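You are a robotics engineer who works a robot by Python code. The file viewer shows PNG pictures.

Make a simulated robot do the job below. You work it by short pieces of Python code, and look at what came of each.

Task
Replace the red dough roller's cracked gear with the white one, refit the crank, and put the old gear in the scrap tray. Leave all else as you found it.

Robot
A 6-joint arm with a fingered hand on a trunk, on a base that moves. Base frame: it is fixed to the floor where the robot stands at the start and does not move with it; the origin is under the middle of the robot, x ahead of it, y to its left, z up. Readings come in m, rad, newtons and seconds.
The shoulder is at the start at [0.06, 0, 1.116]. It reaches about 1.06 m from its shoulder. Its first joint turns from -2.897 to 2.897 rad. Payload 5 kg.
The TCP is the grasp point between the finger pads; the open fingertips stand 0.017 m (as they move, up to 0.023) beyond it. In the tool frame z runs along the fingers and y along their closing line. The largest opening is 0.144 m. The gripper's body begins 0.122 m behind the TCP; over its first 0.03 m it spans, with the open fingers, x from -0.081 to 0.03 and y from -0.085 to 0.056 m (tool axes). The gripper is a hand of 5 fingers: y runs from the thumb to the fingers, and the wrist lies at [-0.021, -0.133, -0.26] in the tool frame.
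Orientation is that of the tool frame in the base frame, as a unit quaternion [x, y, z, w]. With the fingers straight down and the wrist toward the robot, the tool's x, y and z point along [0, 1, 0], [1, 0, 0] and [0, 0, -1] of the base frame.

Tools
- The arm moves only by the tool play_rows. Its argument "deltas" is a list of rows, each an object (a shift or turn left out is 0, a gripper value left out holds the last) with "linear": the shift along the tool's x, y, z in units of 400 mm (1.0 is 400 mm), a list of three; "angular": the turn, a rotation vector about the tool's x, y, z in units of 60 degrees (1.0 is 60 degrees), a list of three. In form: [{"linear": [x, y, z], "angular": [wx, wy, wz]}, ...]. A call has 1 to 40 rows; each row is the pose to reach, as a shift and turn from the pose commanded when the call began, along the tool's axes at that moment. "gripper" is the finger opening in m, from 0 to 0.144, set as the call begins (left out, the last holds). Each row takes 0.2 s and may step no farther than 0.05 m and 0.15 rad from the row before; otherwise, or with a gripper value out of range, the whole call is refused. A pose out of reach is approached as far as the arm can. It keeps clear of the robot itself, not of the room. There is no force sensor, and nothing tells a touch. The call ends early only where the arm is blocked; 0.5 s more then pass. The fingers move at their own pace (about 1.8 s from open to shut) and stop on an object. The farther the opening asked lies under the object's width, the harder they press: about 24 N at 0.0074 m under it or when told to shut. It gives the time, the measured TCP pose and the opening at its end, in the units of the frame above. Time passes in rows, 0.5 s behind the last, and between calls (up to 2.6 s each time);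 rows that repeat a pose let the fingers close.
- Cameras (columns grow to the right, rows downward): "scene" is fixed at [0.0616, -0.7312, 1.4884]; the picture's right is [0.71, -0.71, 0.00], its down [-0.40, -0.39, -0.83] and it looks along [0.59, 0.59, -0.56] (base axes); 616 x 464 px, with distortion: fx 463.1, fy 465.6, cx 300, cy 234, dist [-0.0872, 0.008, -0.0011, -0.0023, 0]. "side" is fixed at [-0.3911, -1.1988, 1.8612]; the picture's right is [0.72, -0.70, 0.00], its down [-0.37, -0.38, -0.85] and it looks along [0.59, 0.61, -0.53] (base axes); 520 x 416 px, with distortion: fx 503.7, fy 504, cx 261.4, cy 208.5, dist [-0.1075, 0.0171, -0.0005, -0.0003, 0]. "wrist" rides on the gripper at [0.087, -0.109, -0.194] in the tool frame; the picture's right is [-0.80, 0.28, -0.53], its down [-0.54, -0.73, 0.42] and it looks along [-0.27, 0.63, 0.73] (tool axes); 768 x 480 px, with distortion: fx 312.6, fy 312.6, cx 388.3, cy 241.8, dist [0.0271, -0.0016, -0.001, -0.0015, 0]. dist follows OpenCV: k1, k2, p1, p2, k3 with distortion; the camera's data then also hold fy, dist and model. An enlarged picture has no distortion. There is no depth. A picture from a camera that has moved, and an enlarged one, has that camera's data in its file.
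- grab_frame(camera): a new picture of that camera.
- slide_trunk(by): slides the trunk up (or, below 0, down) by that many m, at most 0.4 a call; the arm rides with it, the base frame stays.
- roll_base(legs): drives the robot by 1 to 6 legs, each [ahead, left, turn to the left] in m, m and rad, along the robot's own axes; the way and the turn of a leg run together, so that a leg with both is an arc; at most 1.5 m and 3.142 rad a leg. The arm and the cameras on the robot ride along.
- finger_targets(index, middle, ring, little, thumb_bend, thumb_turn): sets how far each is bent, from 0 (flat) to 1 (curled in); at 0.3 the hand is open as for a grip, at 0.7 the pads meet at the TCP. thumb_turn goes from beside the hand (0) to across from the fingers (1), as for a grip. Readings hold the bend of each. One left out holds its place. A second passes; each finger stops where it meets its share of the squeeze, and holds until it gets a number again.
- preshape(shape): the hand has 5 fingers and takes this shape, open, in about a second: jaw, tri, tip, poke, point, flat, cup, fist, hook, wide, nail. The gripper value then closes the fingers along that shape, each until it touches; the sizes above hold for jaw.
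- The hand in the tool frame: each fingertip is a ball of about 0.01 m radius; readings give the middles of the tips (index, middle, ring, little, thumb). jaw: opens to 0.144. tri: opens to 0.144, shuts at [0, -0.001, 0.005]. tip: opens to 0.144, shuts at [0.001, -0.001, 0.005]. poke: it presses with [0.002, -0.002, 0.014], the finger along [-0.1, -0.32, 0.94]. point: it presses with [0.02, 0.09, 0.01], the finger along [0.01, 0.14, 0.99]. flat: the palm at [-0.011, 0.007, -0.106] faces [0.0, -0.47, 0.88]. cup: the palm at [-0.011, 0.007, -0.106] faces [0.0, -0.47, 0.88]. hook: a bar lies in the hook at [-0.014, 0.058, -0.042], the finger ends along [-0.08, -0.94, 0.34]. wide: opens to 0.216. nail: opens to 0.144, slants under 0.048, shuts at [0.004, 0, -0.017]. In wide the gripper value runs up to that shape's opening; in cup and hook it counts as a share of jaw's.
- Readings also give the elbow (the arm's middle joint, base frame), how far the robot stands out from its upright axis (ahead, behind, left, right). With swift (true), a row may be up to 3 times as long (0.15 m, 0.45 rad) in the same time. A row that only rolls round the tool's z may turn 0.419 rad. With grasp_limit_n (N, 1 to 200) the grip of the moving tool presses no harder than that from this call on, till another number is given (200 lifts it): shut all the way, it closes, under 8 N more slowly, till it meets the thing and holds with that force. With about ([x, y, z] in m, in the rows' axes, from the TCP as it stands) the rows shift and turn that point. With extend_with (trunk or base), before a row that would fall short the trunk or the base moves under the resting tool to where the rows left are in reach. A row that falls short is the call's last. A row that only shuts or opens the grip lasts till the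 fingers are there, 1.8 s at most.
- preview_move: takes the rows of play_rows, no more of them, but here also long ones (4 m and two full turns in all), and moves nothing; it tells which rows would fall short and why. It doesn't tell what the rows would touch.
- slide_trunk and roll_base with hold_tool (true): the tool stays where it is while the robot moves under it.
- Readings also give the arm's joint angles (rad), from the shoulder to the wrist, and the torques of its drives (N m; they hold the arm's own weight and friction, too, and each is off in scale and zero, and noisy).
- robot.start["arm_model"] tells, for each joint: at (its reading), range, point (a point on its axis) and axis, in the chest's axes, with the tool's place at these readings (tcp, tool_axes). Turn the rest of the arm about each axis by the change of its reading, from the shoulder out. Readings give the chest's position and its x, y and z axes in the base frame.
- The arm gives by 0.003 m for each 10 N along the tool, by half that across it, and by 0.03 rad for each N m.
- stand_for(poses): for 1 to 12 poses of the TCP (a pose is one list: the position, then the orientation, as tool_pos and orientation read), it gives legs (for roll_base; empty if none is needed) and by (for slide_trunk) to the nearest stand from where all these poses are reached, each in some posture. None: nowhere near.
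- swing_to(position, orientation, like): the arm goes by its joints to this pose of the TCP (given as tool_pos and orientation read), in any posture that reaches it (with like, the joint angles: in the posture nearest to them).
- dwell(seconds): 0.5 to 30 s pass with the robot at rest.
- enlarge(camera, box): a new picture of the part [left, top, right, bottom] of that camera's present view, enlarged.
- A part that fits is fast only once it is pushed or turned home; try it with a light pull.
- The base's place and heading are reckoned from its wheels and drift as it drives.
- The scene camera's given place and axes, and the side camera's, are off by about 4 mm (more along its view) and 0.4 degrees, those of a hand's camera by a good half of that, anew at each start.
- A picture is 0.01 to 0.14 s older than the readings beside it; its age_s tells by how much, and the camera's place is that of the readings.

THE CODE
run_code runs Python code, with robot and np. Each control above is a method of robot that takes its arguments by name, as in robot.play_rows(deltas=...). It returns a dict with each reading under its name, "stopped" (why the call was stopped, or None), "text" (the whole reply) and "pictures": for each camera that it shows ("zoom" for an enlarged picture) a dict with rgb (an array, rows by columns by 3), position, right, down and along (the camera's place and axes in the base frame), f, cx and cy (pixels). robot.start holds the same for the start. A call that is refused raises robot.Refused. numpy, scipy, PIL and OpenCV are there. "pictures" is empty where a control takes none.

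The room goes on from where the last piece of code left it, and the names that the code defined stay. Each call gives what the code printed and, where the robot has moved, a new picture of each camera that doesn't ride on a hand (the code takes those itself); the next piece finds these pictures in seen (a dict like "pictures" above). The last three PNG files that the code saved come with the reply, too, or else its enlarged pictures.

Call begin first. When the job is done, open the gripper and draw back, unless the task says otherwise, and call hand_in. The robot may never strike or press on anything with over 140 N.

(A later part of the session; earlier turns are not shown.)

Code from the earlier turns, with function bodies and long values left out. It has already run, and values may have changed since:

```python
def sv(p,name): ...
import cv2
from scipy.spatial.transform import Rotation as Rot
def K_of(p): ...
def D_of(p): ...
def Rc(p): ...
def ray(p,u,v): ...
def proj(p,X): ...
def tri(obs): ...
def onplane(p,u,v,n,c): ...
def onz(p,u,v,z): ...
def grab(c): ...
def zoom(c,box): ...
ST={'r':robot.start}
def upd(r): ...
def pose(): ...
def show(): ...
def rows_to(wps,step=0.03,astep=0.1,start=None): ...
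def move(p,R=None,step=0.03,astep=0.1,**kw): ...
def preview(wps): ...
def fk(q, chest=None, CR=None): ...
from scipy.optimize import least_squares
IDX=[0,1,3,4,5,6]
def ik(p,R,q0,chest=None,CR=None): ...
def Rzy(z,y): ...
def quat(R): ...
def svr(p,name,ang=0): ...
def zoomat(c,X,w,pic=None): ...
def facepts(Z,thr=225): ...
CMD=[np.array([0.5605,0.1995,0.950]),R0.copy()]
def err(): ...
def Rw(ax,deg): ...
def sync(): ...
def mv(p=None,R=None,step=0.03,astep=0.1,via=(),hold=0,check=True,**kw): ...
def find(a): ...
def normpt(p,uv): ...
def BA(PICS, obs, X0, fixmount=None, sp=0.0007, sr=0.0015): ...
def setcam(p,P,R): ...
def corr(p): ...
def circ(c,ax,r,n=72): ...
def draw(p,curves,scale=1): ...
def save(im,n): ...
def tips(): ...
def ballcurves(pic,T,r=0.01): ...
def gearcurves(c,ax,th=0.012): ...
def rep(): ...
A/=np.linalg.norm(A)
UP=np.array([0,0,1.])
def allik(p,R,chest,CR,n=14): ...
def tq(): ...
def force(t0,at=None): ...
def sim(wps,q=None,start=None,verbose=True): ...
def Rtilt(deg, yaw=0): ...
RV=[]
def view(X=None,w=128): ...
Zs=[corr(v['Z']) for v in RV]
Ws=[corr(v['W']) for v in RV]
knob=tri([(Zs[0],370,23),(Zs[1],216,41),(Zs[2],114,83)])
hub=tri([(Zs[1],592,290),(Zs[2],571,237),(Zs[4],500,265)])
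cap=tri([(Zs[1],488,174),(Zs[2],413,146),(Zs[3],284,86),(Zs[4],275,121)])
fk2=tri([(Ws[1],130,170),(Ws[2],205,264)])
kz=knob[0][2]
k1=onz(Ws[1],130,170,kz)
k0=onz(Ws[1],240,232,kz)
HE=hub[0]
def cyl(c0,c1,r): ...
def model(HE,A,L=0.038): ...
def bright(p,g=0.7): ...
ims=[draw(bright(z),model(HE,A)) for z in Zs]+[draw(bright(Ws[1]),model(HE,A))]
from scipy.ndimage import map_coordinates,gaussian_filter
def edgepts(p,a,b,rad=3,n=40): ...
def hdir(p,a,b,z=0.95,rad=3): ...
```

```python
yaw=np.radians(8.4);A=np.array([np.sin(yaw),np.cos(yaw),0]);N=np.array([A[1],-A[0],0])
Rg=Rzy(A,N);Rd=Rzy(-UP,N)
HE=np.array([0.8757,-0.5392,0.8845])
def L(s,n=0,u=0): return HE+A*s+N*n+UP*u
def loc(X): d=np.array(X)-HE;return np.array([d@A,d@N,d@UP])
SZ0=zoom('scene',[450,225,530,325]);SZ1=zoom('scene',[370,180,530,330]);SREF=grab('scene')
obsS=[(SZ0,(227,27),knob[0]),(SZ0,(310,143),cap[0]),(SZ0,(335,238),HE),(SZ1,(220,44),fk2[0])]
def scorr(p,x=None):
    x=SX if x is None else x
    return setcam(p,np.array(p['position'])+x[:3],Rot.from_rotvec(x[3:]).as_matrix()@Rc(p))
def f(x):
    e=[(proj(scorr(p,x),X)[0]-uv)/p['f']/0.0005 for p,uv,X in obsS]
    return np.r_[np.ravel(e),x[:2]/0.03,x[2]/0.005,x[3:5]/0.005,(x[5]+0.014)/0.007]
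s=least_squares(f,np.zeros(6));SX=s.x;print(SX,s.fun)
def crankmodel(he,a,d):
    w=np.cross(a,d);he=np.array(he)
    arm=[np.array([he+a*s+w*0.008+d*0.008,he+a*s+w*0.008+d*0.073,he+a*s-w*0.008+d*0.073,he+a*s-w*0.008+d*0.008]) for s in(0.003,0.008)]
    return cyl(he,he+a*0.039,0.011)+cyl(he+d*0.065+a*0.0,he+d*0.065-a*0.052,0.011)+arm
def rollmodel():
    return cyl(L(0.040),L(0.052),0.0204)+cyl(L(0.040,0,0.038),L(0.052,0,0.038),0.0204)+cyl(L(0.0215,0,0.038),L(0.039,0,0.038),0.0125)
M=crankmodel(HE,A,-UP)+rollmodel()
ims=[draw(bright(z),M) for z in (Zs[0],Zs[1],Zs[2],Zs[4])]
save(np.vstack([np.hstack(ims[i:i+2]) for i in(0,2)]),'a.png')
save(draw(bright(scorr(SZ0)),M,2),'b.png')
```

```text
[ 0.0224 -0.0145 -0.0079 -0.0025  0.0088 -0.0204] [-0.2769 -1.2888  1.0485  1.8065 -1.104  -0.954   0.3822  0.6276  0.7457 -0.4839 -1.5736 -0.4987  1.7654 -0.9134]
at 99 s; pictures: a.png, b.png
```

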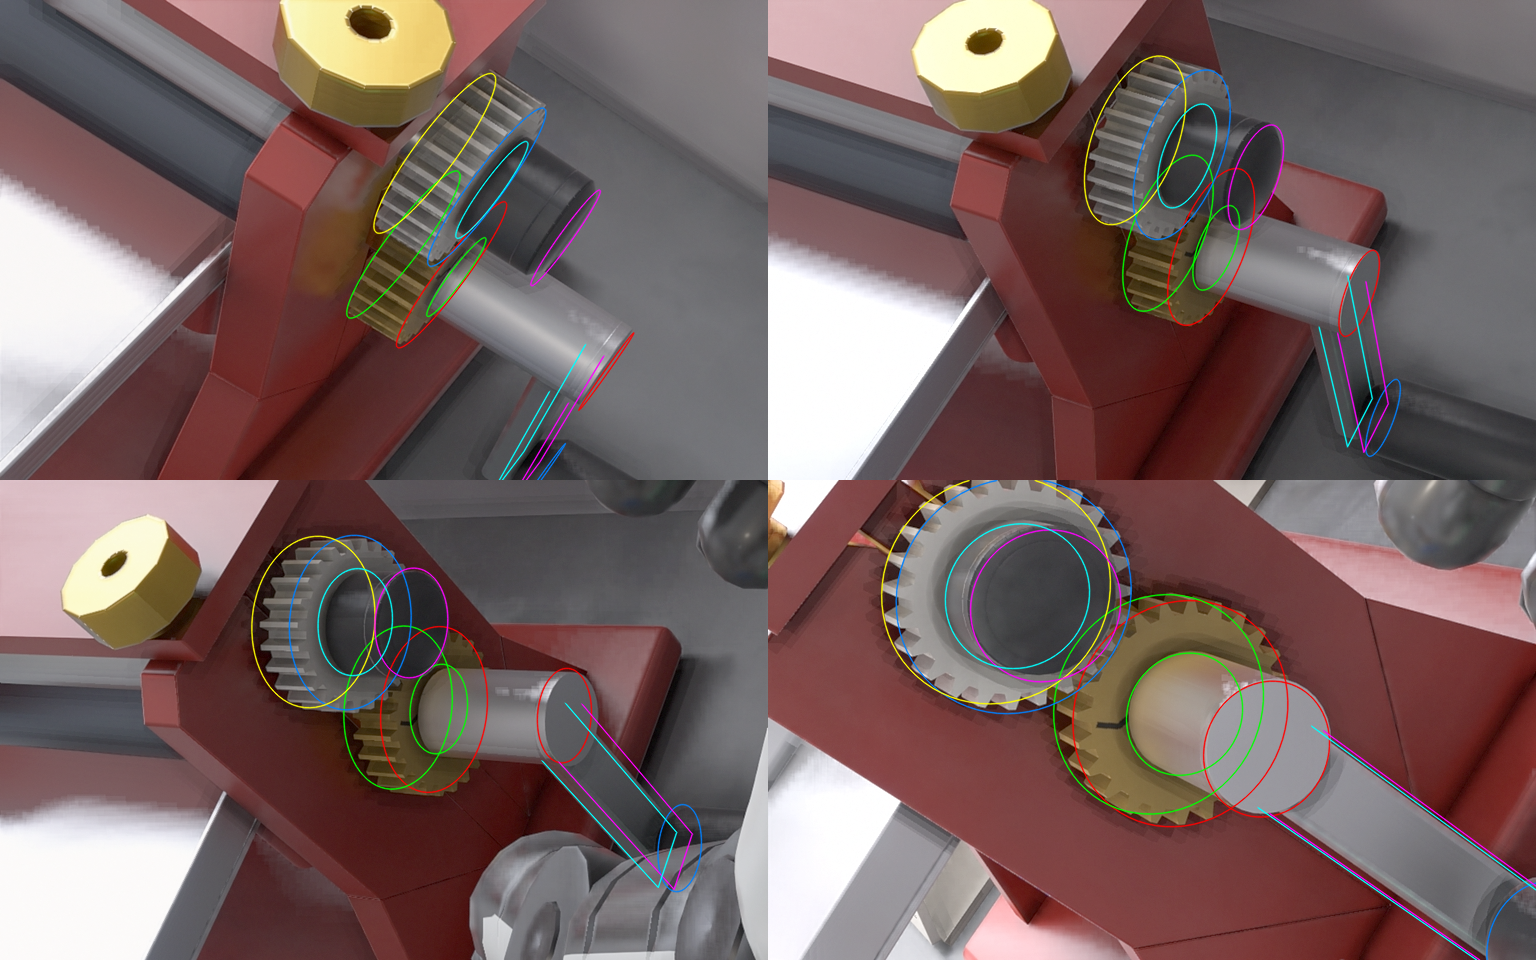

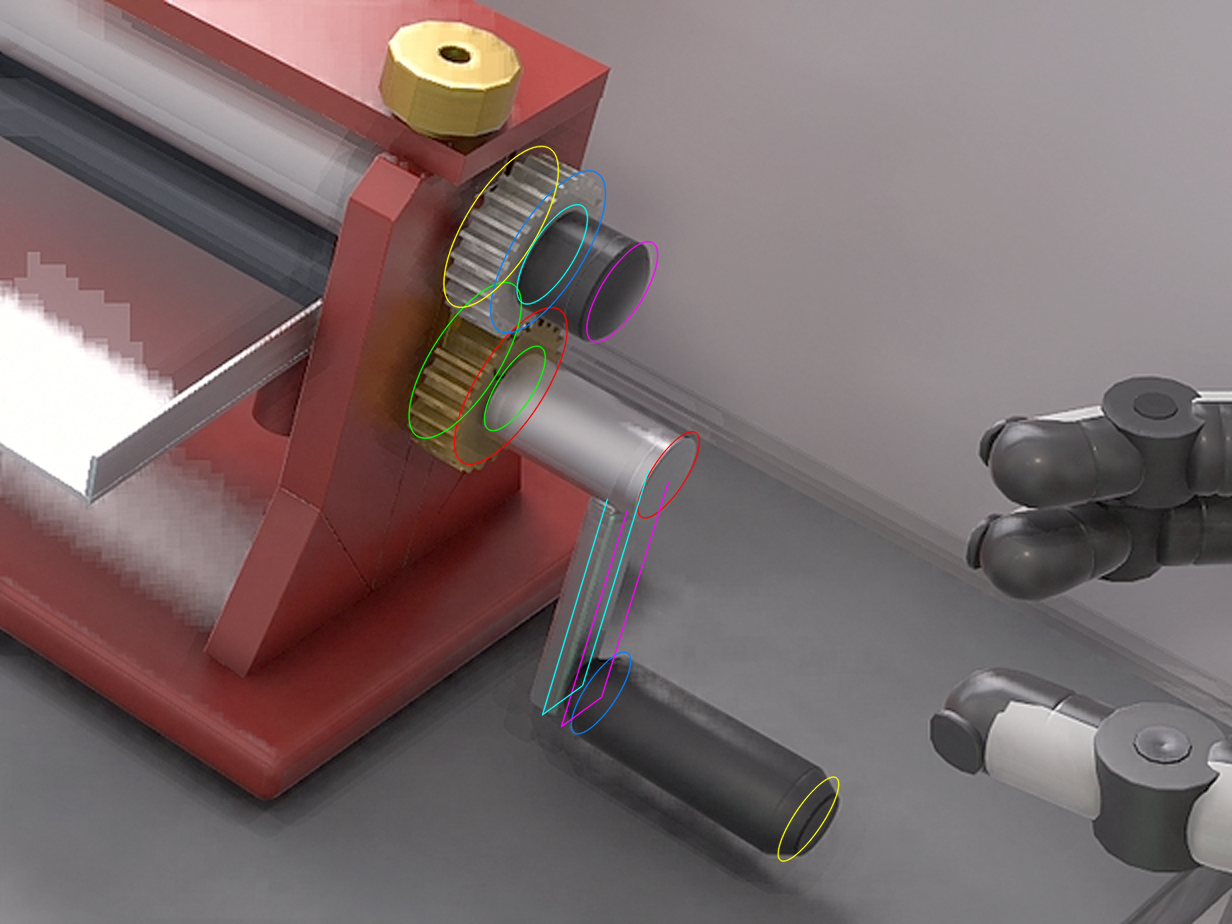

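```python
def crankmodel(he,a,d):
    w=np.cross(a,d);he=np.array(he)
    arm=[np.array([he+a*s+w*0.0072+d*0.008,he+a*s+w*0.0072+d*0.072,he+a*s-w*0.0072+d*0.072,he+a*s-w*0.0072+d*0.008]) for s in(0.006,0.012)]
    return cyl(he,he+a*0.038,0.011)+cyl(he+d*0.065+a*0.003,he+d*0.065-a*0.050,0.011)+arm
def rollmodel():
    return cyl(L(0.039),L(0.051),0.0204)+cyl(L(0.039,0,0.038),L(0.051,0,0.038),0.0204)+cyl(L(0.0215,0,0.038),L(0.038,0,0.038),0.0125)
def Rhub(th,ph,a=None):
    a=A if a is None else a;n=np.array([a[1],-a[0],0]);th,ph=np.radians([th,ph])
    y=n*np.cos(th)+UP*np.sin(th);z0=n*np.sin(th)-UP*np.cos(th)
    return Rzy(z0*np.cos(ph)+a*np.sin(ph),y)
R1=Rhub(25,15);P1=L(0.021)-R1[:,2]*0.0055
print(P1)
for n,(u,v) in dict(tray1=(408,329),tray2=(445,357),tray3=(412,382),tray4=(373,352)).items(): print(n,onz(scorr(SREF),u,v,0.82))
for n,(u,v) in dict(gear=(325,353),cup=(343,298),base=(452,313),basel=(379,264),corner=(565,306),front=(388,463),front2=(219,288)).items(): print(n,onz(scorr(SREF),u,v,0.80),loc(onz(scorr(SREF),u,v,0.80)))
sim([([0.83,-0.64,0.97],Rtilt(15)),([0.80,-0.60,1.0],Rhub(25,50)),(P1-R1[:,2]*0.1,R1),(P1,R1),(P1-A*0.06,R1),(P1-A*0.06+UP*0.08,R1),([0.75,-0.58,0.92],Rhub(0,15)),([0.76,-0.58,0.84],Rhub(-45,15))])
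```

```text
[ 0.8763 -0.5195  0.8893]
tray1 [ 0.6886 -0.457   0.82  ]
tray2 [ 0.6752 -0.5468  0.82  ]
tray3 [ 0.586  -0.5324  0.82  ]
tray4 [ 0.5947 -0.4414  0.82  ]
gear [ 0.5456 -0.3667  0.8   ] [ 0.1225 -0.3517 -0.0845]
cup [ 0.6886 -0.2933  0.8   ] [ 0.2159 -0.221  -0.0845]
base [ 0.8093 -0.4917  0.8   ] [ 0.0373 -0.0726 -0.0845]
basel [ 0.8398 -0.2803  0.8   ] [ 0.2508 -0.0733 -0.0845]
corner [ 0.9978 -0.6676  0.8   ] [-0.1092  0.1395 -0.0845]
front [ 0.4461 -0.5834  0.8   ] [-0.1065 -0.4186 -0.0845]
front2 [ 0.5238 -0.0714  0.8   ] [ 0.4114 -0.4165 -0.0845]
to [ 0.83 -0.64  0.97] q [ 0.54  0.4   2.28  1.96  1.21 -1.72] maxstep 0.09 err 0.0000 min|q6| 1.21 margin 0.29 elbow [ 0.44 -0.88  1.37] wrist [ 0.66 -0.87  1.02]
to [ 0.8 -0.6  1. ] q [ 0.26  0.11  2.45  2.62  0.93 -2.44] maxstep 0.09 err 0.0000 min|q6| 0.93 margin 0.12 elbow [ 0.34 -0.87  1.4 ] wrist [ 0.59 -0.78  1.08]
to [ 0.8322 -0.5391  0.9769] q [ 0.16  0.16  2.09  2.86  0.14 -2.49] maxstep 0.13 err 0.1101 min|q6| 0.14 margin 0.00 elbow [ 0.36 -0.85  1.4 ] wrist [ 0.67 -0.71  1.17]
to [ 0.8763 -0.5195  0.8893] q [ 0.17  0.45  2.03  2.86  0.49 -2.7 ] maxstep 0.08 err 0.1133 min|q6| 0.21 margin 0.00 elbow [ 0.44 -0.82  1.36] wrist [ 0.7  -0.7   1.06]
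to [ 0.8676 -0.5789  0.8893] q [ 0.24  0.39  2.17  2.86  0.62 -2.8 ] maxstep 0.04 err 0.1089 min|q6| 0.53 margin 0.00 elbow [ 0.43 -0.83  1.37] wrist [ 0.67 -0.75  1.05]
to [ 0.8676 -0.5789  0.9693] q [ 0.23  0.21  2.09  2.86  0.23 -2.58] maxstep 0.10 err 0.0950 min|q6| 0.23 margin 0.00 elbow [ 0.37 -0.85  1.39] wrist [ 0.69 -0.74  1.15]
to [ 0.75 -0.58  0.92] q [-0.04  0.11  2.17  2.33 -0.41 -1.39] maxstep 1.69 err 0.0888 min|q6| 0.01 margin 0.00 elbow [ 0.33 -0.85  1.4 ] wrist [ 0.61 -0.65  1.17]
to [ 0.76 -0.58  0.84] q [ 0.    0.41  2.01  2.86 -0.49 -1.71] maxstep 0.20 err 0.1529 min|q6| 0.41 margin 0.00 elbow [ 0.42 -0.8   1.37] wrist [ 0.67 -0.63  1.08]
at 99 s; pictures: none, as the robot has not moved
```

```python
ZT=0.798
CH=np.array(ST['r']['chest position']);CR=np.array(ST['r']['chest axes']).T
def sols(p,R,n=16,dz=0): return allik(p,R,CH+[0,0,dz],CR,n)
PL=L(-0.018,-0.108);PL[2]=0.84
for name,(p,R) in dict(pre=(P1-R1[:,2]*0.1,R1),grasp=(P1,R1),lay=(PL,Rhub(-45,15)),pick=(PL-[0,0,0.02],Rd),ins=(L(0.01),Rd),gear=(L(0.033),Rg)).items():
    print(name,[np.round(q[IDX],2).tolist() for q in sols(p,R)])
for q in sols(P1-R1[:,2]*0.1,R1):
    print('from',q);sim([(P1,R1),(P1-A*0.06,R1),(P1-A*0.06+UP*0.03,R1),(PL+UP*0.07,Rhub(0,15)),(PL,Rhub(-45,15))],q=q,start=(P1-R1[:,2]*0.1,R1))
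```

```text
pre [[-0.15, 0.22, 2.09, -2.03, 0.7, 2.32], [-0.15, 0.22, 2.09, 1.47, -0.7, -0.46]]
grasp [[-0.12, 0.49, 1.97, 1.26, -0.74, -0.21], [-0.12, 0.49, 1.97, -2.27, 0.74, 2.55]]
lay [[0.16, 0.69, 1.47, -2.54, -1.16, -2.25], [0.16, 0.69, 1.47, -0.03, 1.16, 0.26]]
pick [[-0.18, 0.47, 1.92, -1.22, 0.68, 1.59], [-0.18, 0.47, 1.92, 2.27, -0.68, -1.2]]
ins [[-0.07, 0.58, 1.55, 2.58, -0.78, -1.61], [-0.07, 0.58, 1.55, -0.97, 0.78, 1.12]]
gear [[0.26, 0.91, 1.92, 2.21, 1.54, -1.88], [0.26, 0.91, 1.92, -0.03, -1.54, 2.16]]
from [-0.1529  0.221   0.      2.0947  1.4693 -0.6972 -0.4627]
to [ 0.8763 -0.5195  0.8893] q [-0.12  0.49  1.97  1.26 -0.74 -0.21] maxstep 0.06 err 0.0000 min|q6| 0.70 margin 0.49 elbow [ 0.42 -0.76  1.35] wrist [ 0.64 -0.57  1.06]
to [ 0.8676 -0.5789  0.8893] q [-0.03  0.4   2.11  1.08 -0.72 -0.08] maxstep 0.05 err 0.0000 min|q6| 0.72 margin 0.45 elbow [ 0.41 -0.79  1.37] wrist [ 0.63 -0.63  1.06]
to [ 0.8676 -0.5789  0.9193] q [-0.03  0.34  2.11  1.14 -0.68 -0.19] maxstep 0.06 err 0.0000 min|q6| 0.68 margin 0.45 elbow [ 0.39 -0.8   1.38] wrist [ 0.63 -0.63  1.09]
to [ 0.7662 -0.5412  0.91  ] q [-0.09  0.22  2.06  2.32 -0.44 -1.32] maxstep 0.19 err 0.0000 min|q6| 0.43 margin 0.46 elbow [ 0.36 -0.82  1.39] wrist [ 0.62 -0.61  1.16]
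to [ 0.7662 -0.5412  0.84  ] q [-0.05  0.45  1.95  2.86 -0.49 -1.66] maxstep 0.18 err 0.1536 min|q6| 0.44 margin 0.00 elbow [ 0.42 -0.78  1.36] wrist [ 0.67 -0.6   1.08]
from [-0.1527  0.221   0.      2.0944 -2.0317  0.697   2.3188]
to [ 0.8763 -0.5195  0.8893] q [-0.12  0.49  1.97 -2.27  0.74  2.55] maxstep 0.06 err 0.0000 min|q6| 0.70 margin 0.45 elbow [ 0.42 -0.76  1.35] wrist [ 0.64 -0.57  1.06]
to [ 0.8676 -0.5789  0.8893] q [-0.03  0.4   2.11 -2.44  0.72  2.69] maxstep 0.04 err 0.0000 min|q6| 0.72 margin 0.31 elbow [ 0.41 -0.79  1.37] wrist [ 0.63 -0.63  1.06]
to [ 0.8676 -0.5789  0.9193] q [-0.03  0.34  2.11 -2.35  0.68  2.6 ] maxstep 0.05 err 0.0000 min|q6| 0.68 margin 0.35 elbow [ 0.39 -0.8   1.38] wrist [ 0.63 -0.63  1.09]
to [ 0.7662 -0.5412  0.91  ] q [-0.09  0.22  2.06 -1.05  0.44  1.6 ] maxstep 0.19 err 0.0000 min|q6| 0.43 margin 0.46 elbow [ 0.36 -0.82  1.39] wrist [ 0.62 -0.61  1.16]
to [ 0.7662 -0.5412  0.84  ] q [ 0.16  0.69  1.47 -0.03  1.16  0.26] maxstep 0.18 err 0.0000 min|q6| 0.44 margin 0.54 elbow [ 0.5  -0.79  1.3 ] wrist [ 0.83 -0.64  1.11]
at 99 s; pictures: none, as the robot has not moved
```

```python
PRE1=P1-R1[:,2]*0.09
path=[([0.82,-0.63,0.98],Rtilt(30)),([0.80,-0.62,1.0],Rtilt(60)),([0.80,-0.60,1.02],Rd),(PRE1,R1)]
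sim(path)
mv(*path[0]);mv(*path[1],astep=0.05);mv(*path[2],astep=0.05)
upd(robot.preshape(shape='tip'))
mv(gripper=0.05,hold=2);rep()
mv(*path[3],astep=0.06,hold=2);rep();show()
def look(X=None,w=128,ws=80,M=(),name='a.png',g=0.75,sc=1):
    X=L(0.02) if X is None else X
    zw=corr(zoomat('wrist',X,w));zs=scorr(zoomat('scene',X,ws,scorr(SREF)))
    a=draw(bright(zw,g),M,sc);b=draw(bright(zs,g),M,sc)
    b=cv2.copyMakeBorder(b,0,max(0,a.shape[0]-b.shape[0]),0,0,cv2.BORDER_CONSTANT)[:a.shape[0]]
    save(np.hstack([a,b]),name);return zw,zs
look(w=240,ws=130,M=crankmodel(HE,A,-UP));sv(grab('wrist'),'b.png')
```

```text
to [ 0.82 -0.63  0.98] q [ 0.46  0.2   2.29  2.    0.79 -1.55] maxstep 0.10 err 0.0000 min|q6| 0.79 margin 0.27 elbow [ 0.38 -0.88  1.4 ] wrist [ 0.65 -0.84  1.09]
to [ 0.8  -0.62  1.  ] q [0.22 0.01 2.15 0.25 0.21 0.36] maxstep 0.48 err 0.0000 min|q6| 0.19 margin 0.28 elbow [ 0.31 -0.88  1.41] wrist [ 0.65 -0.75  1.21]
to [ 0.8  -0.6   1.02] q [-0.05  0.16  1.79 -0.88  0.93  0.89] maxstep 0.33 err 0.0000 min|q6| 0.27 margin 0.45 elbow [ 0.35 -0.83  1.4 ] wrist [ 0.67 -0.6   1.28]
to [ 0.8366 -0.5372  0.9681] q [-0.15  0.25  2.08 -2.06  0.7   2.35] maxstep 0.19 err 0.0000 min|q6| 0.63 margin 0.48 elbow [ 0.36 -0.81  1.39] wrist [ 0.6  -0.59  1.13]
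[ 0.8  -0.6   1.02] [-2.3  1.  -3.2] gap 0.0503 tq [0.28, -22.0, 2.49, -16.96, -1.24, -1.22, 0.15] tips [[0.3, 35.0, 5.4], [-11.5, -4.8, -66.5], [0.0, -35.3, 4.1]]
[ 0.8366 -0.5372  0.9681] [-0.2  0.1 -0.2] gap 0.0503 tq [-0.3, -22.23, 2.54, -15.69, -1.31, 1.67, 0.04] tips [[0.3, 35.0, 5.4], [-11.5, -4.8, -66.5], [0.0, -35.3, 4.1]]
t 113.2 pos [ 0.8364 -0.5371  0.9679] x [0.0345 0.9712 0.2357] y [ 0.8951 -0.135   0.4249] z [ 0.4445  0.1963 -0.874 ] gap 0.0503 q [-0.152, 0.246, 0.0, 2.089, -2.063, 0.705, 2.353]
at 113 s; pictures: scene, side, a.png, b.png
```

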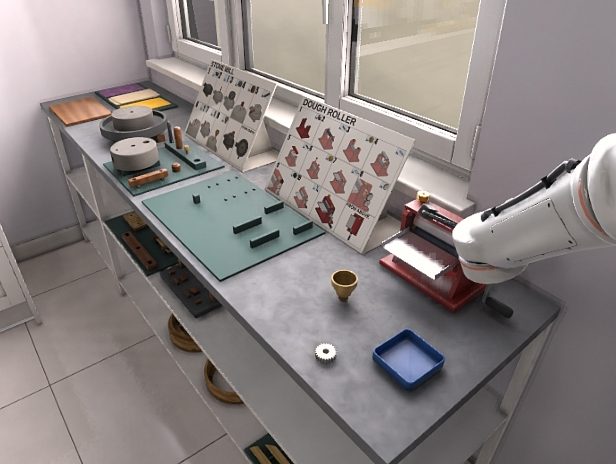

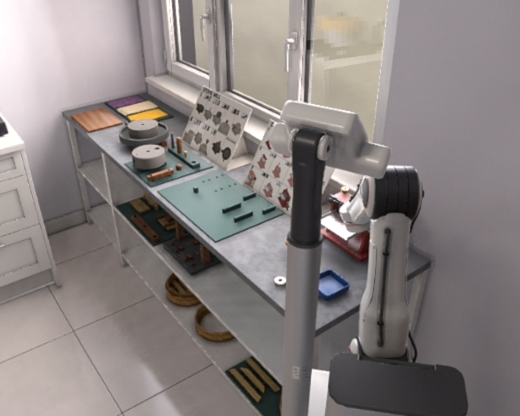

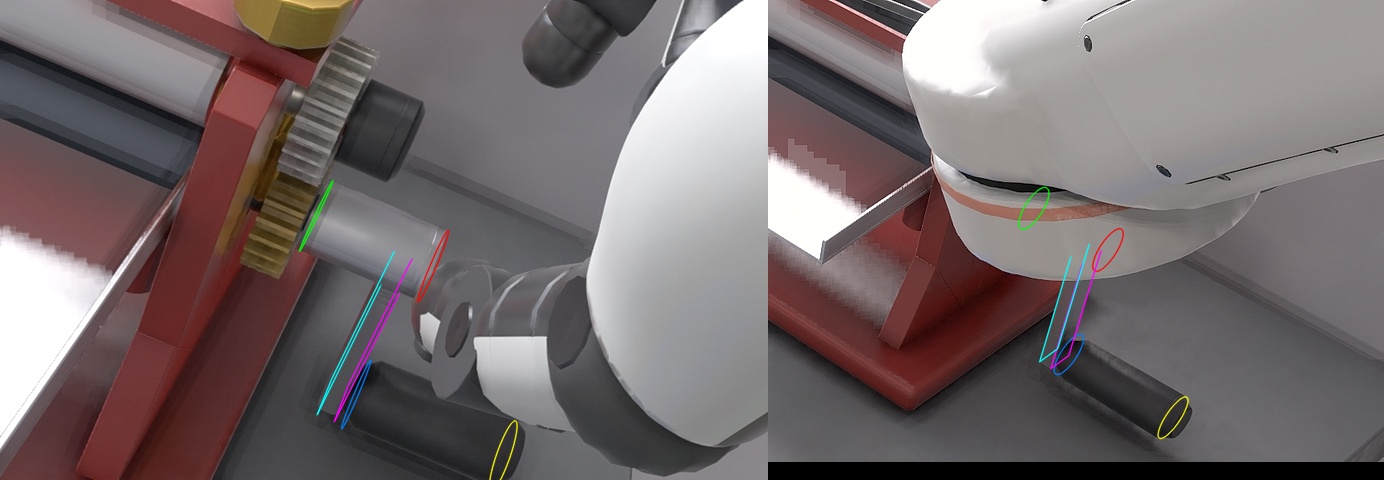

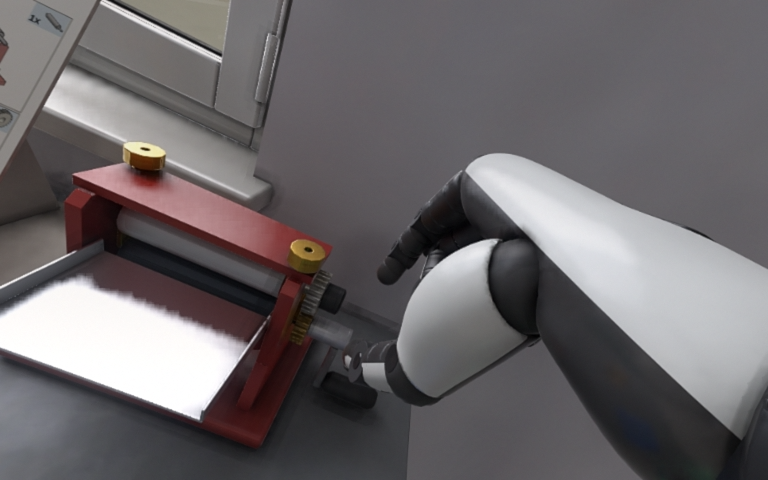

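```python
REF1=corr(zoomat('wrist',L(0.035),128));REFW=corr(grab('wrist'));sv(bright(REF1),'b.png')
mv(P1-A*0.016,via=[(PRE1-A*0.016,R1)],step=0.015,hold=1);rep();t0=tq()
mv(P1,step=0.005,hold=1);rep();print(force(t0))
look(w=200,ws=130,M=crankmodel(HE,A,-UP)[:2]+ballcurves(corr(grab('wrist')),tips()[[0,4]]))
print([loc(t) for t in tips()[[0,4]]])
```

```text
[ 0.874  -0.5353  0.8893] [ 1.5 -0.8 -0.8] gap 0.0503 tq [-0.44, -25.19, 2.33, -14.07, -1.05, 2.26, 0.11] tips [[0.3, 35.0, 5.4], [-11.5, -4.8, -66.5], [0.0, -35.3, 4.1]]
[ 0.8763 -0.5195  0.8893] [-1.1  0.6 -1.7] gap 0.0503 tq [-0.3, -25.12, 2.41, -14.44, -1.03, 2.14, 0.06] tips [[0.3, 35.0, 5.4], [-11.5, -4.8, -66.5], [0.0, -35.3, 4.1]]
[-0.9601 -0.613   0.516 ]
[array([0.0216, 0.0304, 0.0133]), array([ 0.0212, -0.0337, -0.0155])]
at 116 s; pictures: scene, side, b.png, a.png
```

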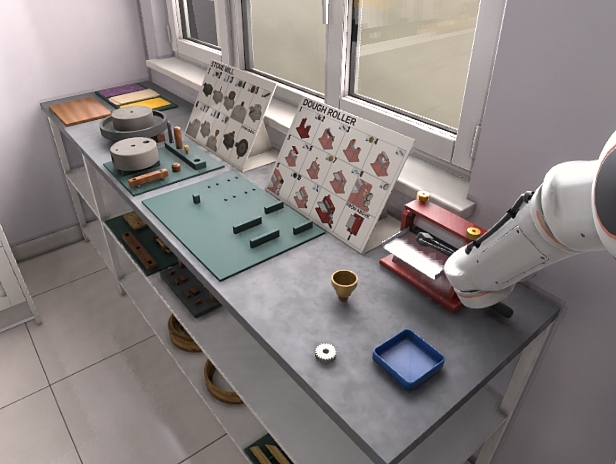

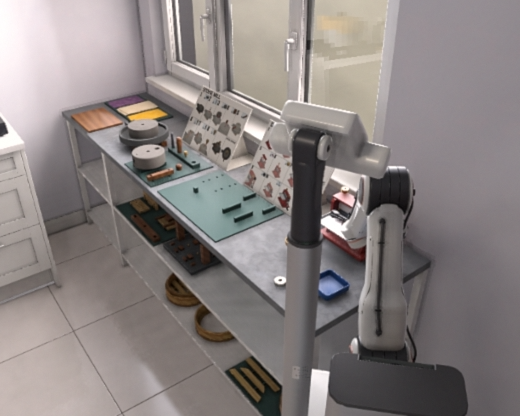

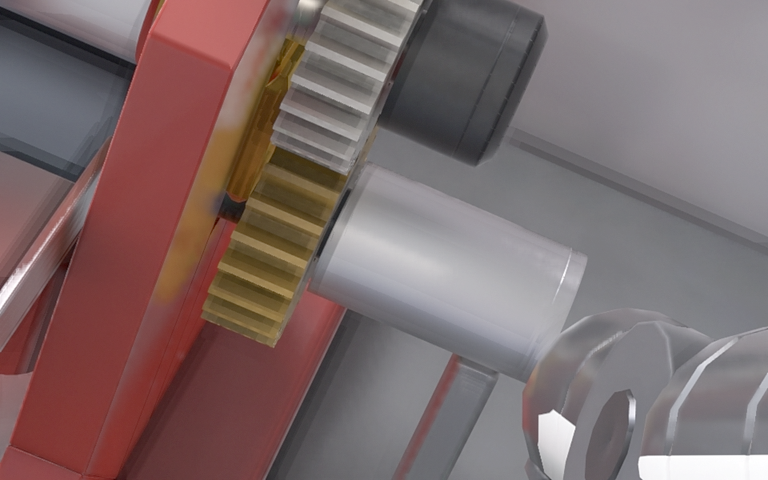

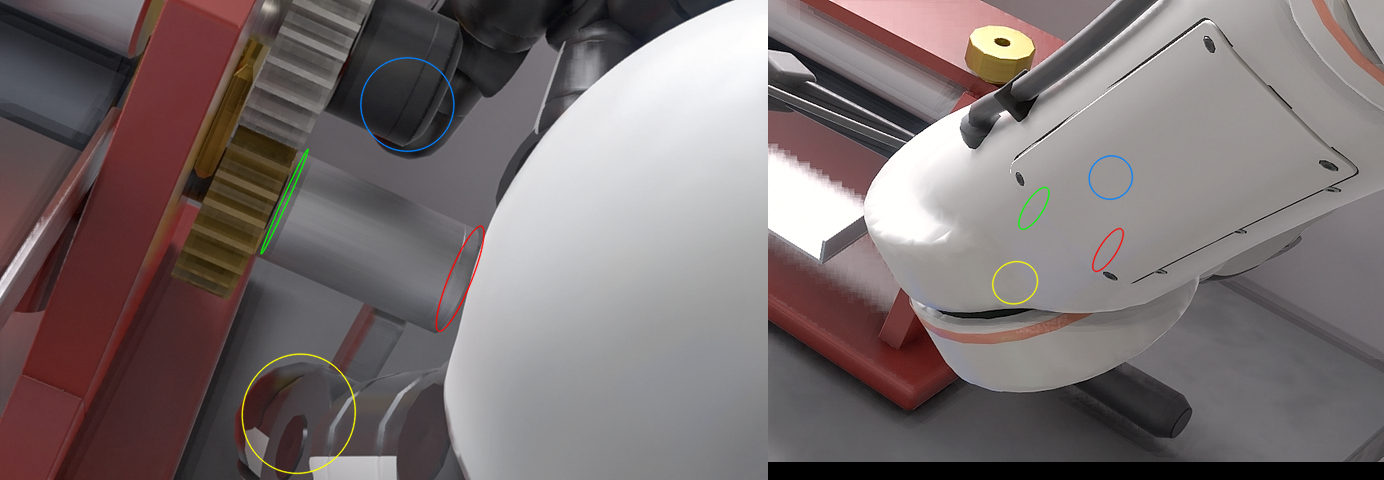

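```python
t0=tq()
def Floc(t0): F=force(t0);return np.round([F@A,F@N,F@UP],1)
def knobpos():
    z=zoom('scene',[455,215,495,245]);a=z['rgb'].astype(float);m=(a[...,0]>190)&(a[...,1]>160)&(a[...,2]<a[...,0]-40)
    yy,xx=np.nonzero(m);return np.round([xx.mean()/15.4,yy.mean()/15.4],2)
print(knobpos())
mv(check=False,gripper=0.0,grasp_limit_n=22,hold=5);rep();print(Floc(t0),knobpos())
za=corr(zoomat('wrist',L(0.02),200))
for d in(1,2,3,4,5,6):
    mv(P1-A*d/1000,check=False);F=Floc(t0);print(d,F,np.round(err()[0],1),ST['r']['finger_gap'],knobpos())
    if F[0]>18: break
zb=corr(zoomat('wrist',L(0.02),200))
M=crankmodel(HE,A,-UP)[:2]+rollmodel()[:2]
save(np.hstack([draw(bright(za),M),draw(bright(zb),M)]),'a.png')
```

```text
[13.99 15.35]
[ 0.8763 -0.5195  0.8893] [-0.5 -1.4 -2.8] gap 0.017 tq [-1.86, -26.62, 2.39, -14.93, -1.3, 1.6, 0.13] tips [[1.3, 20.4, 5.6], [-11.8, -3.6, -82.1], [1.1, -16.0, 4.2]]
[-1.3  3.2 -2. ] [13.99 15.35]
1 [-1.9  2.5 -1.3] [-0.4 -0.4 -2.8] 0.017 [14.   15.35]
2 [ 1.5  4.8 -3.9] [-0.3  0.4 -2.7] 0.017 [18.08 15.87]
3 [ 2.5  2.8 -3.3] [-0.2  1.1 -2.7] 0.017 [13.99 15.34]
4 [ 4.1  2.7 -3.5] [ 0.   0.8 -2.3] 0.017 [13.97 15.34]
5 [ 6.3  2.8 -4.3] [ 0.2  1.3 -2.3] 0.017 [13.99 15.35]
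6 [ 6.9  2.5 -4. ] [-0.2  3.2 -1.9] 0.017 [14.   15.35]
at 122 s; pictures: scene, side, a.png
```

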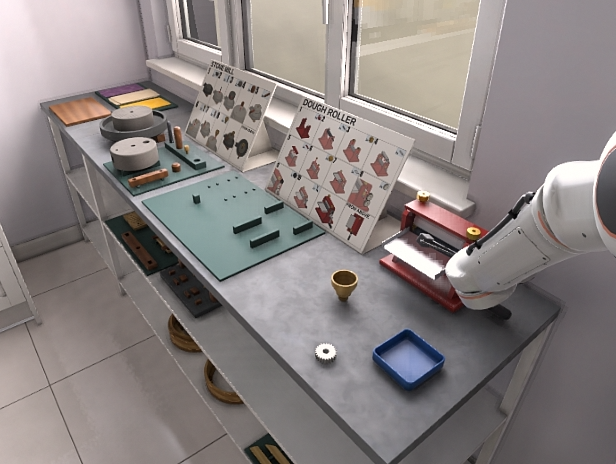

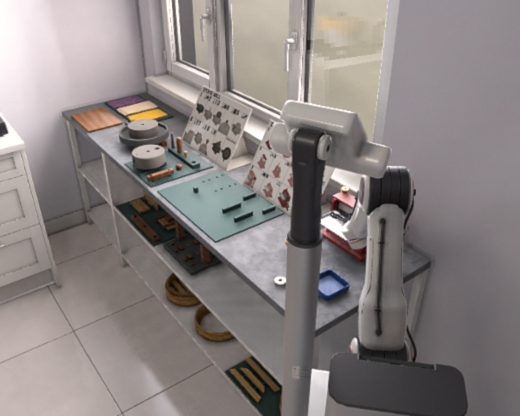

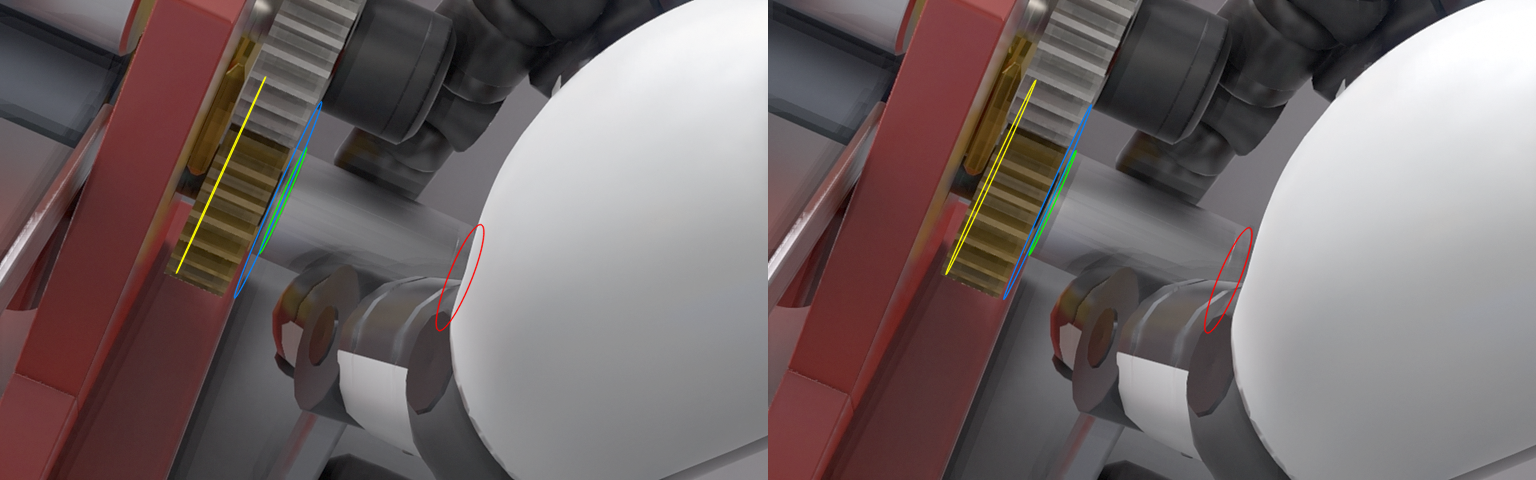

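```python
Fp=7
for d in range(7,16):
    mv(P1-A*d/1000,check=False);F=Floc(t0);print(d,F,np.round(err()[0],1),ST['r']['finger_gap'],knobpos(),np.round(np.array(ST['r']['fingertips'])[[0,4]]*1000,1).tolist())
    if F[0]>18 or F[0]<Fp-3.5: break
    Fp=max(Fp,F[0])
zb=corr(zoomat('wrist',L(0.02),200))
save(np.hstack([draw(bright(za),M),draw(bright(zb),M)]),'a.png')
```

```text
7 [-1.9 -0.4 -3.6] [-0.3  0.6 -1.8] 0.0169 [14.02 15.38] [[2.7, 19.6, 6.2], [-0.4, -15.7, 3.6]]
at 123 s; pictures: scene, side, a.png
```

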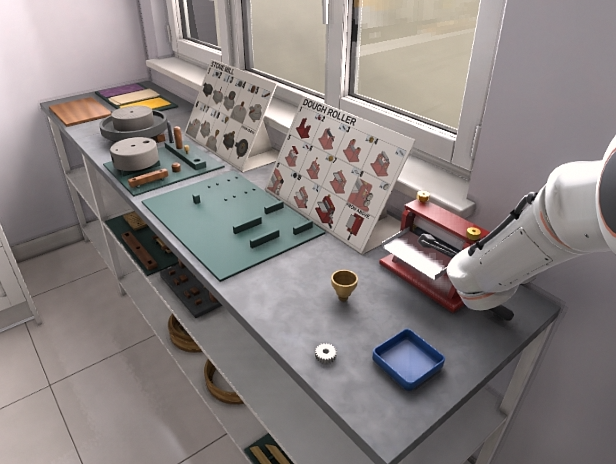

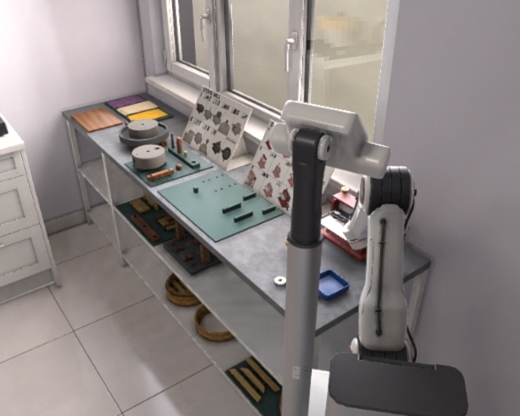

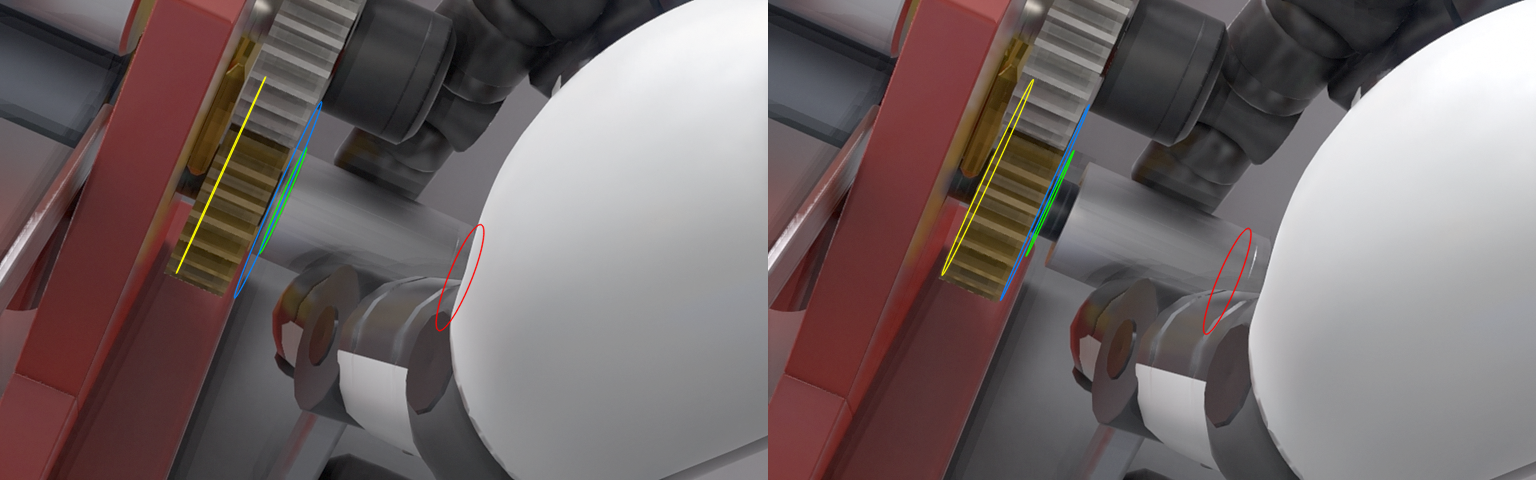

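```python
ims=[]
for d in(10,14,18,22,26,30,34,38,44):
    mv(P1-A*d/1000-UP*0.0005,check=False,step=0.002);F=Floc(t0);print(d,F,np.round(err()[0],1),ST['r']['finger_gap'],knobpos())
    if d in(18,30,38,44): ims.append(corr(zoomat('wrist',L(0.012),240)))
    if abs(F[0])>10: break
M=rollmodel()[:2]+cyl(L(0.039),L(0.010),0.006)
save(np.vstack([np.hstack([draw(bright(z),M) for z in ims[i:i+2]]) for i in(0,2)]),'a.png')
```

```text
10 [ 1.8  1.4 -4.1] [-0.8  0.2 -1. ] 0.0169 [18.07 15.89]
14 [ 1.4  0.5 -3.1] [-0.2  1.3 -0.7] 0.0169 [14.04 15.38]
18 [ 0.9 -0.8 -1.5] [ 0.8 -0.4 -2. ] 0.0168 [18.07 15.89]
22 [ 1.1  1.1 -2.5] [-1.3 -0.2  0.3] 0.0168 [18.08 15.89]
26 [ 1.2  0.8 -2.9] [-1.  -0.9 -0.4] 0.0168 [18.08 15.89]
30 [ 1.4  0.9 -2.7] [-0.9  1.  -0. ] 0.0168 [14.03 15.39]
34 [ 1.6  1.8 -2.3] [-1.2 -0.1 -0.5] 0.0168 [14.05 15.39]
38 [-0.4 -1.7  0.6] [-0.8 -0.6 -1.4] 0.0168 [18.09 15.87]
44 [-0.1 -1.5  0.8] [-0.7 -0.3 -1.9] 0.0168 [18.09 15.87]
at 131 s; pictures: scene, side, a.png
```

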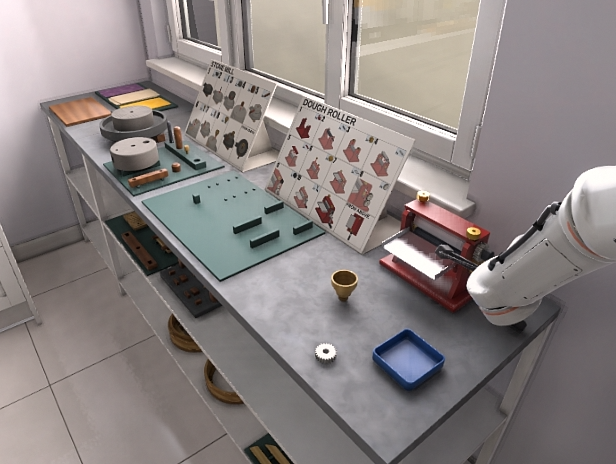

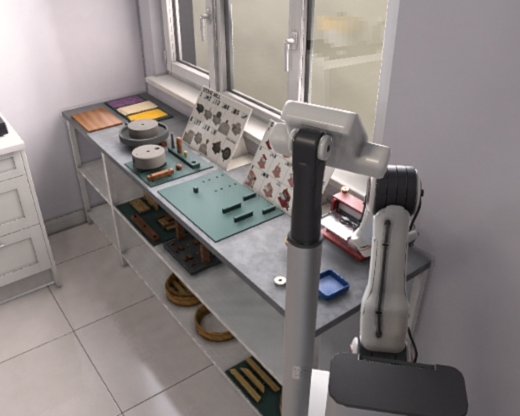

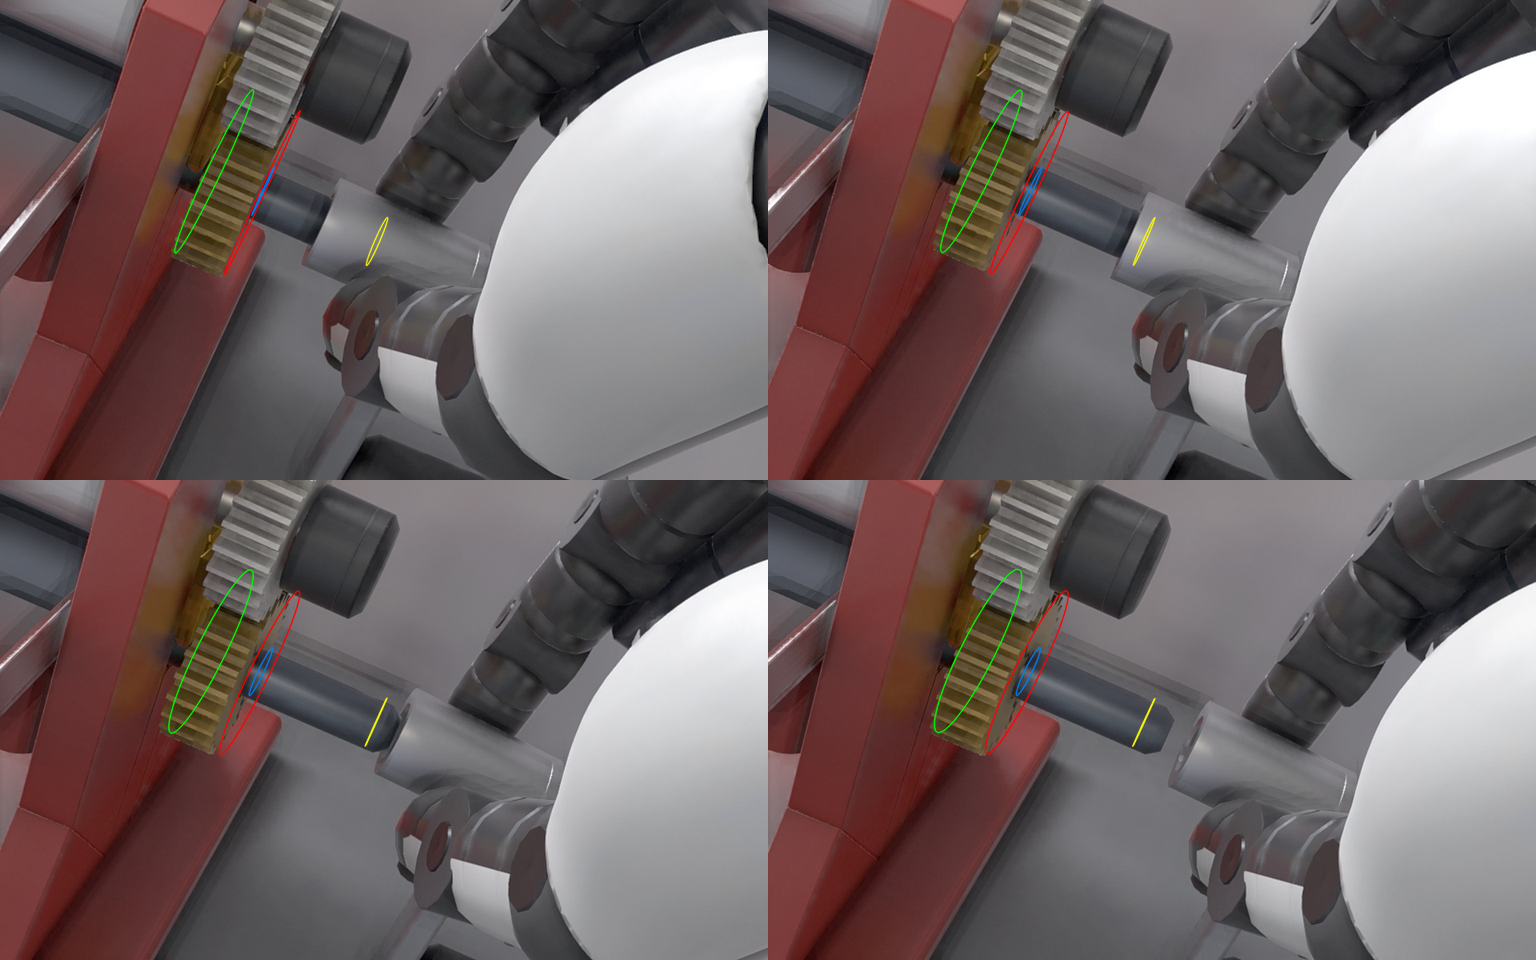

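```python
HUBT=np.array([0,0.002,0.0055])  # grip point on hub axis, tool frame
aT=R1.T@A;dT=R1.T@(-UP)
def held_crank(p=None,R=None):
    if p is None: p,R=CMD
    return crankmodel(p+R@(HUBT-aT*0.021),R@aT,R@dT)
RL=Rhub(-45,15);HL=L(-0.016,-0.108);HL[2]=0.8312
PLAY=HL-RL@HUBT
for n,X in dict(tip=L(0.004),cap=L(0.0215,0,0.038),gear=L(0.039,-0.02),base=L(0.037,-0.073,-0.073),side=L(0.056,-0.03,0.07),knob=L(0.051,-0.018,0.087)).items(): print(n,RL.T@(X-PLAY),RL.T@(X-PLAY-UP*0.03+A*0.02))
path=[(P1-A*0.065,R1),(P1-A*0.065+UP*0.03,R1),(PLAY+UP*0.08-A*0.02,Rhub(0,15)),(PLAY+UP*0.03-A*0.02,RL)]
sim(path)
mv(*path[1],via=path[:1],step=0.015);mv(*path[2],step=0.02,astep=0.06);mv(*path[3],step=0.02,astep=0.06,hold=1);rep()
look(X=CMD[0],w=300,ws=150,M=held_crank())
```

```text
tip [ 0.0488  0.0407 -0.0995] [ 0.0627  0.0619 -0.0738]
cap [ 0.0727  0.0138 -0.1209] [ 0.0865  0.035  -0.0953]
gear [ 0.079   0.0265 -0.0768] [ 0.0928  0.0477 -0.0511]
base [0.054  0.0407 0.0088] [0.0678 0.0619 0.0344]
side [ 0.1064 -0.03   -0.1134] [ 0.1202 -0.0088 -0.0877]
knob [ 0.1069 -0.0336 -0.1345] [ 0.1207 -0.0124 -0.1088]
to [ 0.8668 -0.5838  0.8893] q [-0.02  0.39  2.13 -2.45  0.72  2.7 ] maxstep 0.03 err 0.0000 min|q6| 0.72 margin 0.30 elbow [ 0.41 -0.79  1.37] wrist [ 0.63 -0.64  1.06]
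to [ 0.8668 -0.5838  0.9193] q [-0.02  0.33  2.12 -2.36  0.67  2.61] maxstep 0.05 err 0.0000 min|q6| 0.67 margin 0.34 elbow [ 0.39 -0.8   1.38] wrist [ 0.63 -0.64  1.09]
to [ 0.7657 -0.5608  0.9164] q [-0.06  0.18  2.09 -1.01  0.42  1.54] maxstep 0.20 err 0.0000 min|q6| 0.41 margin 0.44 elbow [ 0.35 -0.83  1.4 ] wrist [ 0.62 -0.63  1.16]
to [ 0.7657 -0.5608  0.8664] q [ 0.19  0.63  1.5  -0.05  1.21  0.23] maxstep 0.19 err 0.0000 min|q6| 0.43 margin 0.51 elbow [ 0.49 -0.8   1.32] wrist [ 0.83 -0.66  1.13]
[ 0.7657 -0.5608  0.8664] [-0.9 -1.3 -1.3] gap 0.0177 tq [-0.43, -29.69, 2.58, -14.75, 0.99, 0.41, 0.05] tips [[0.6, 19.4, 5.6], [-12.9, -2.6, -84.2], [-0.1, -16.8, 4.0]]
at 138 s; pictures: scene, side, a.png
```

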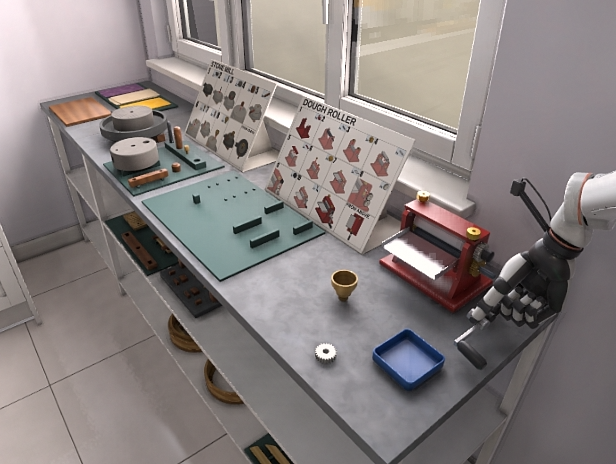

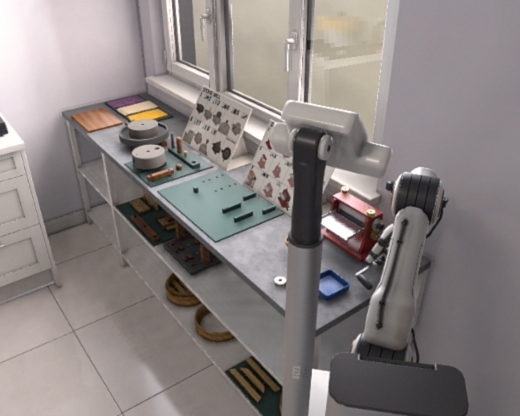

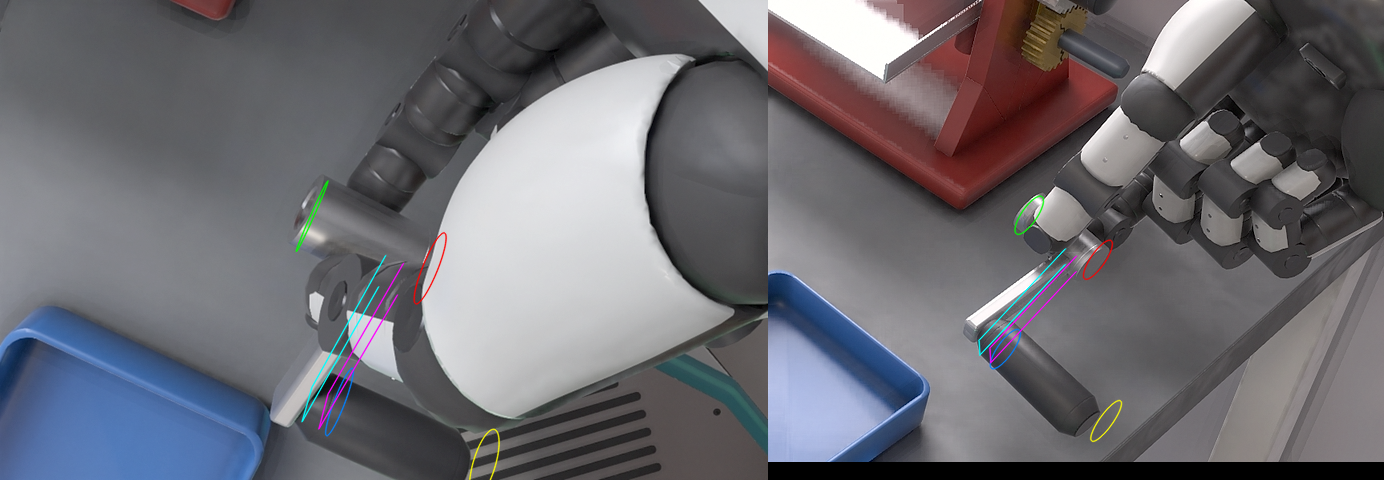

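```python
PLAY2=PLAY-A*0.004
mv(PLAY2+UP*0.018,step=0.01,check=False);t0=tq()
for dz in(12,8,5,2,0,-2,-4):
    mv(PLAY2+UP*dz/1000,check=False);F=Floc(t0);print(dz,F,np.round(err()[0],1),ST['r']['finger_gap'])
    if F[2]>2: break
look(X=CMD[0],w=300,ws=130,M=held_crank())
```

```text
12 [ 0.2 -0.1  0.6] [-0.5  0.1 -1. ] 0.0177
8 [0.  0.2 0.5] [-0.9 -0.2 -1.8] 0.0177
5 [0.3 0.  0.2] [-1.3 -0.1 -0.8] 0.0177
2 [0.4 0.1 0.3] [-1.2  0.3 -1.3] 0.0177
0 [ 0.1 -0.4  1. ] [-1.2  0.4 -1.4] 0.0177
-2 [0.5 0.3 1.3] [-1.6 -0.9 -1.1] 0.0177
-4 [ 0.5 -0.   1. ] [-1.   0.4 -1.8] 0.0177
at 143 s; pictures: scene, side, a.png
```

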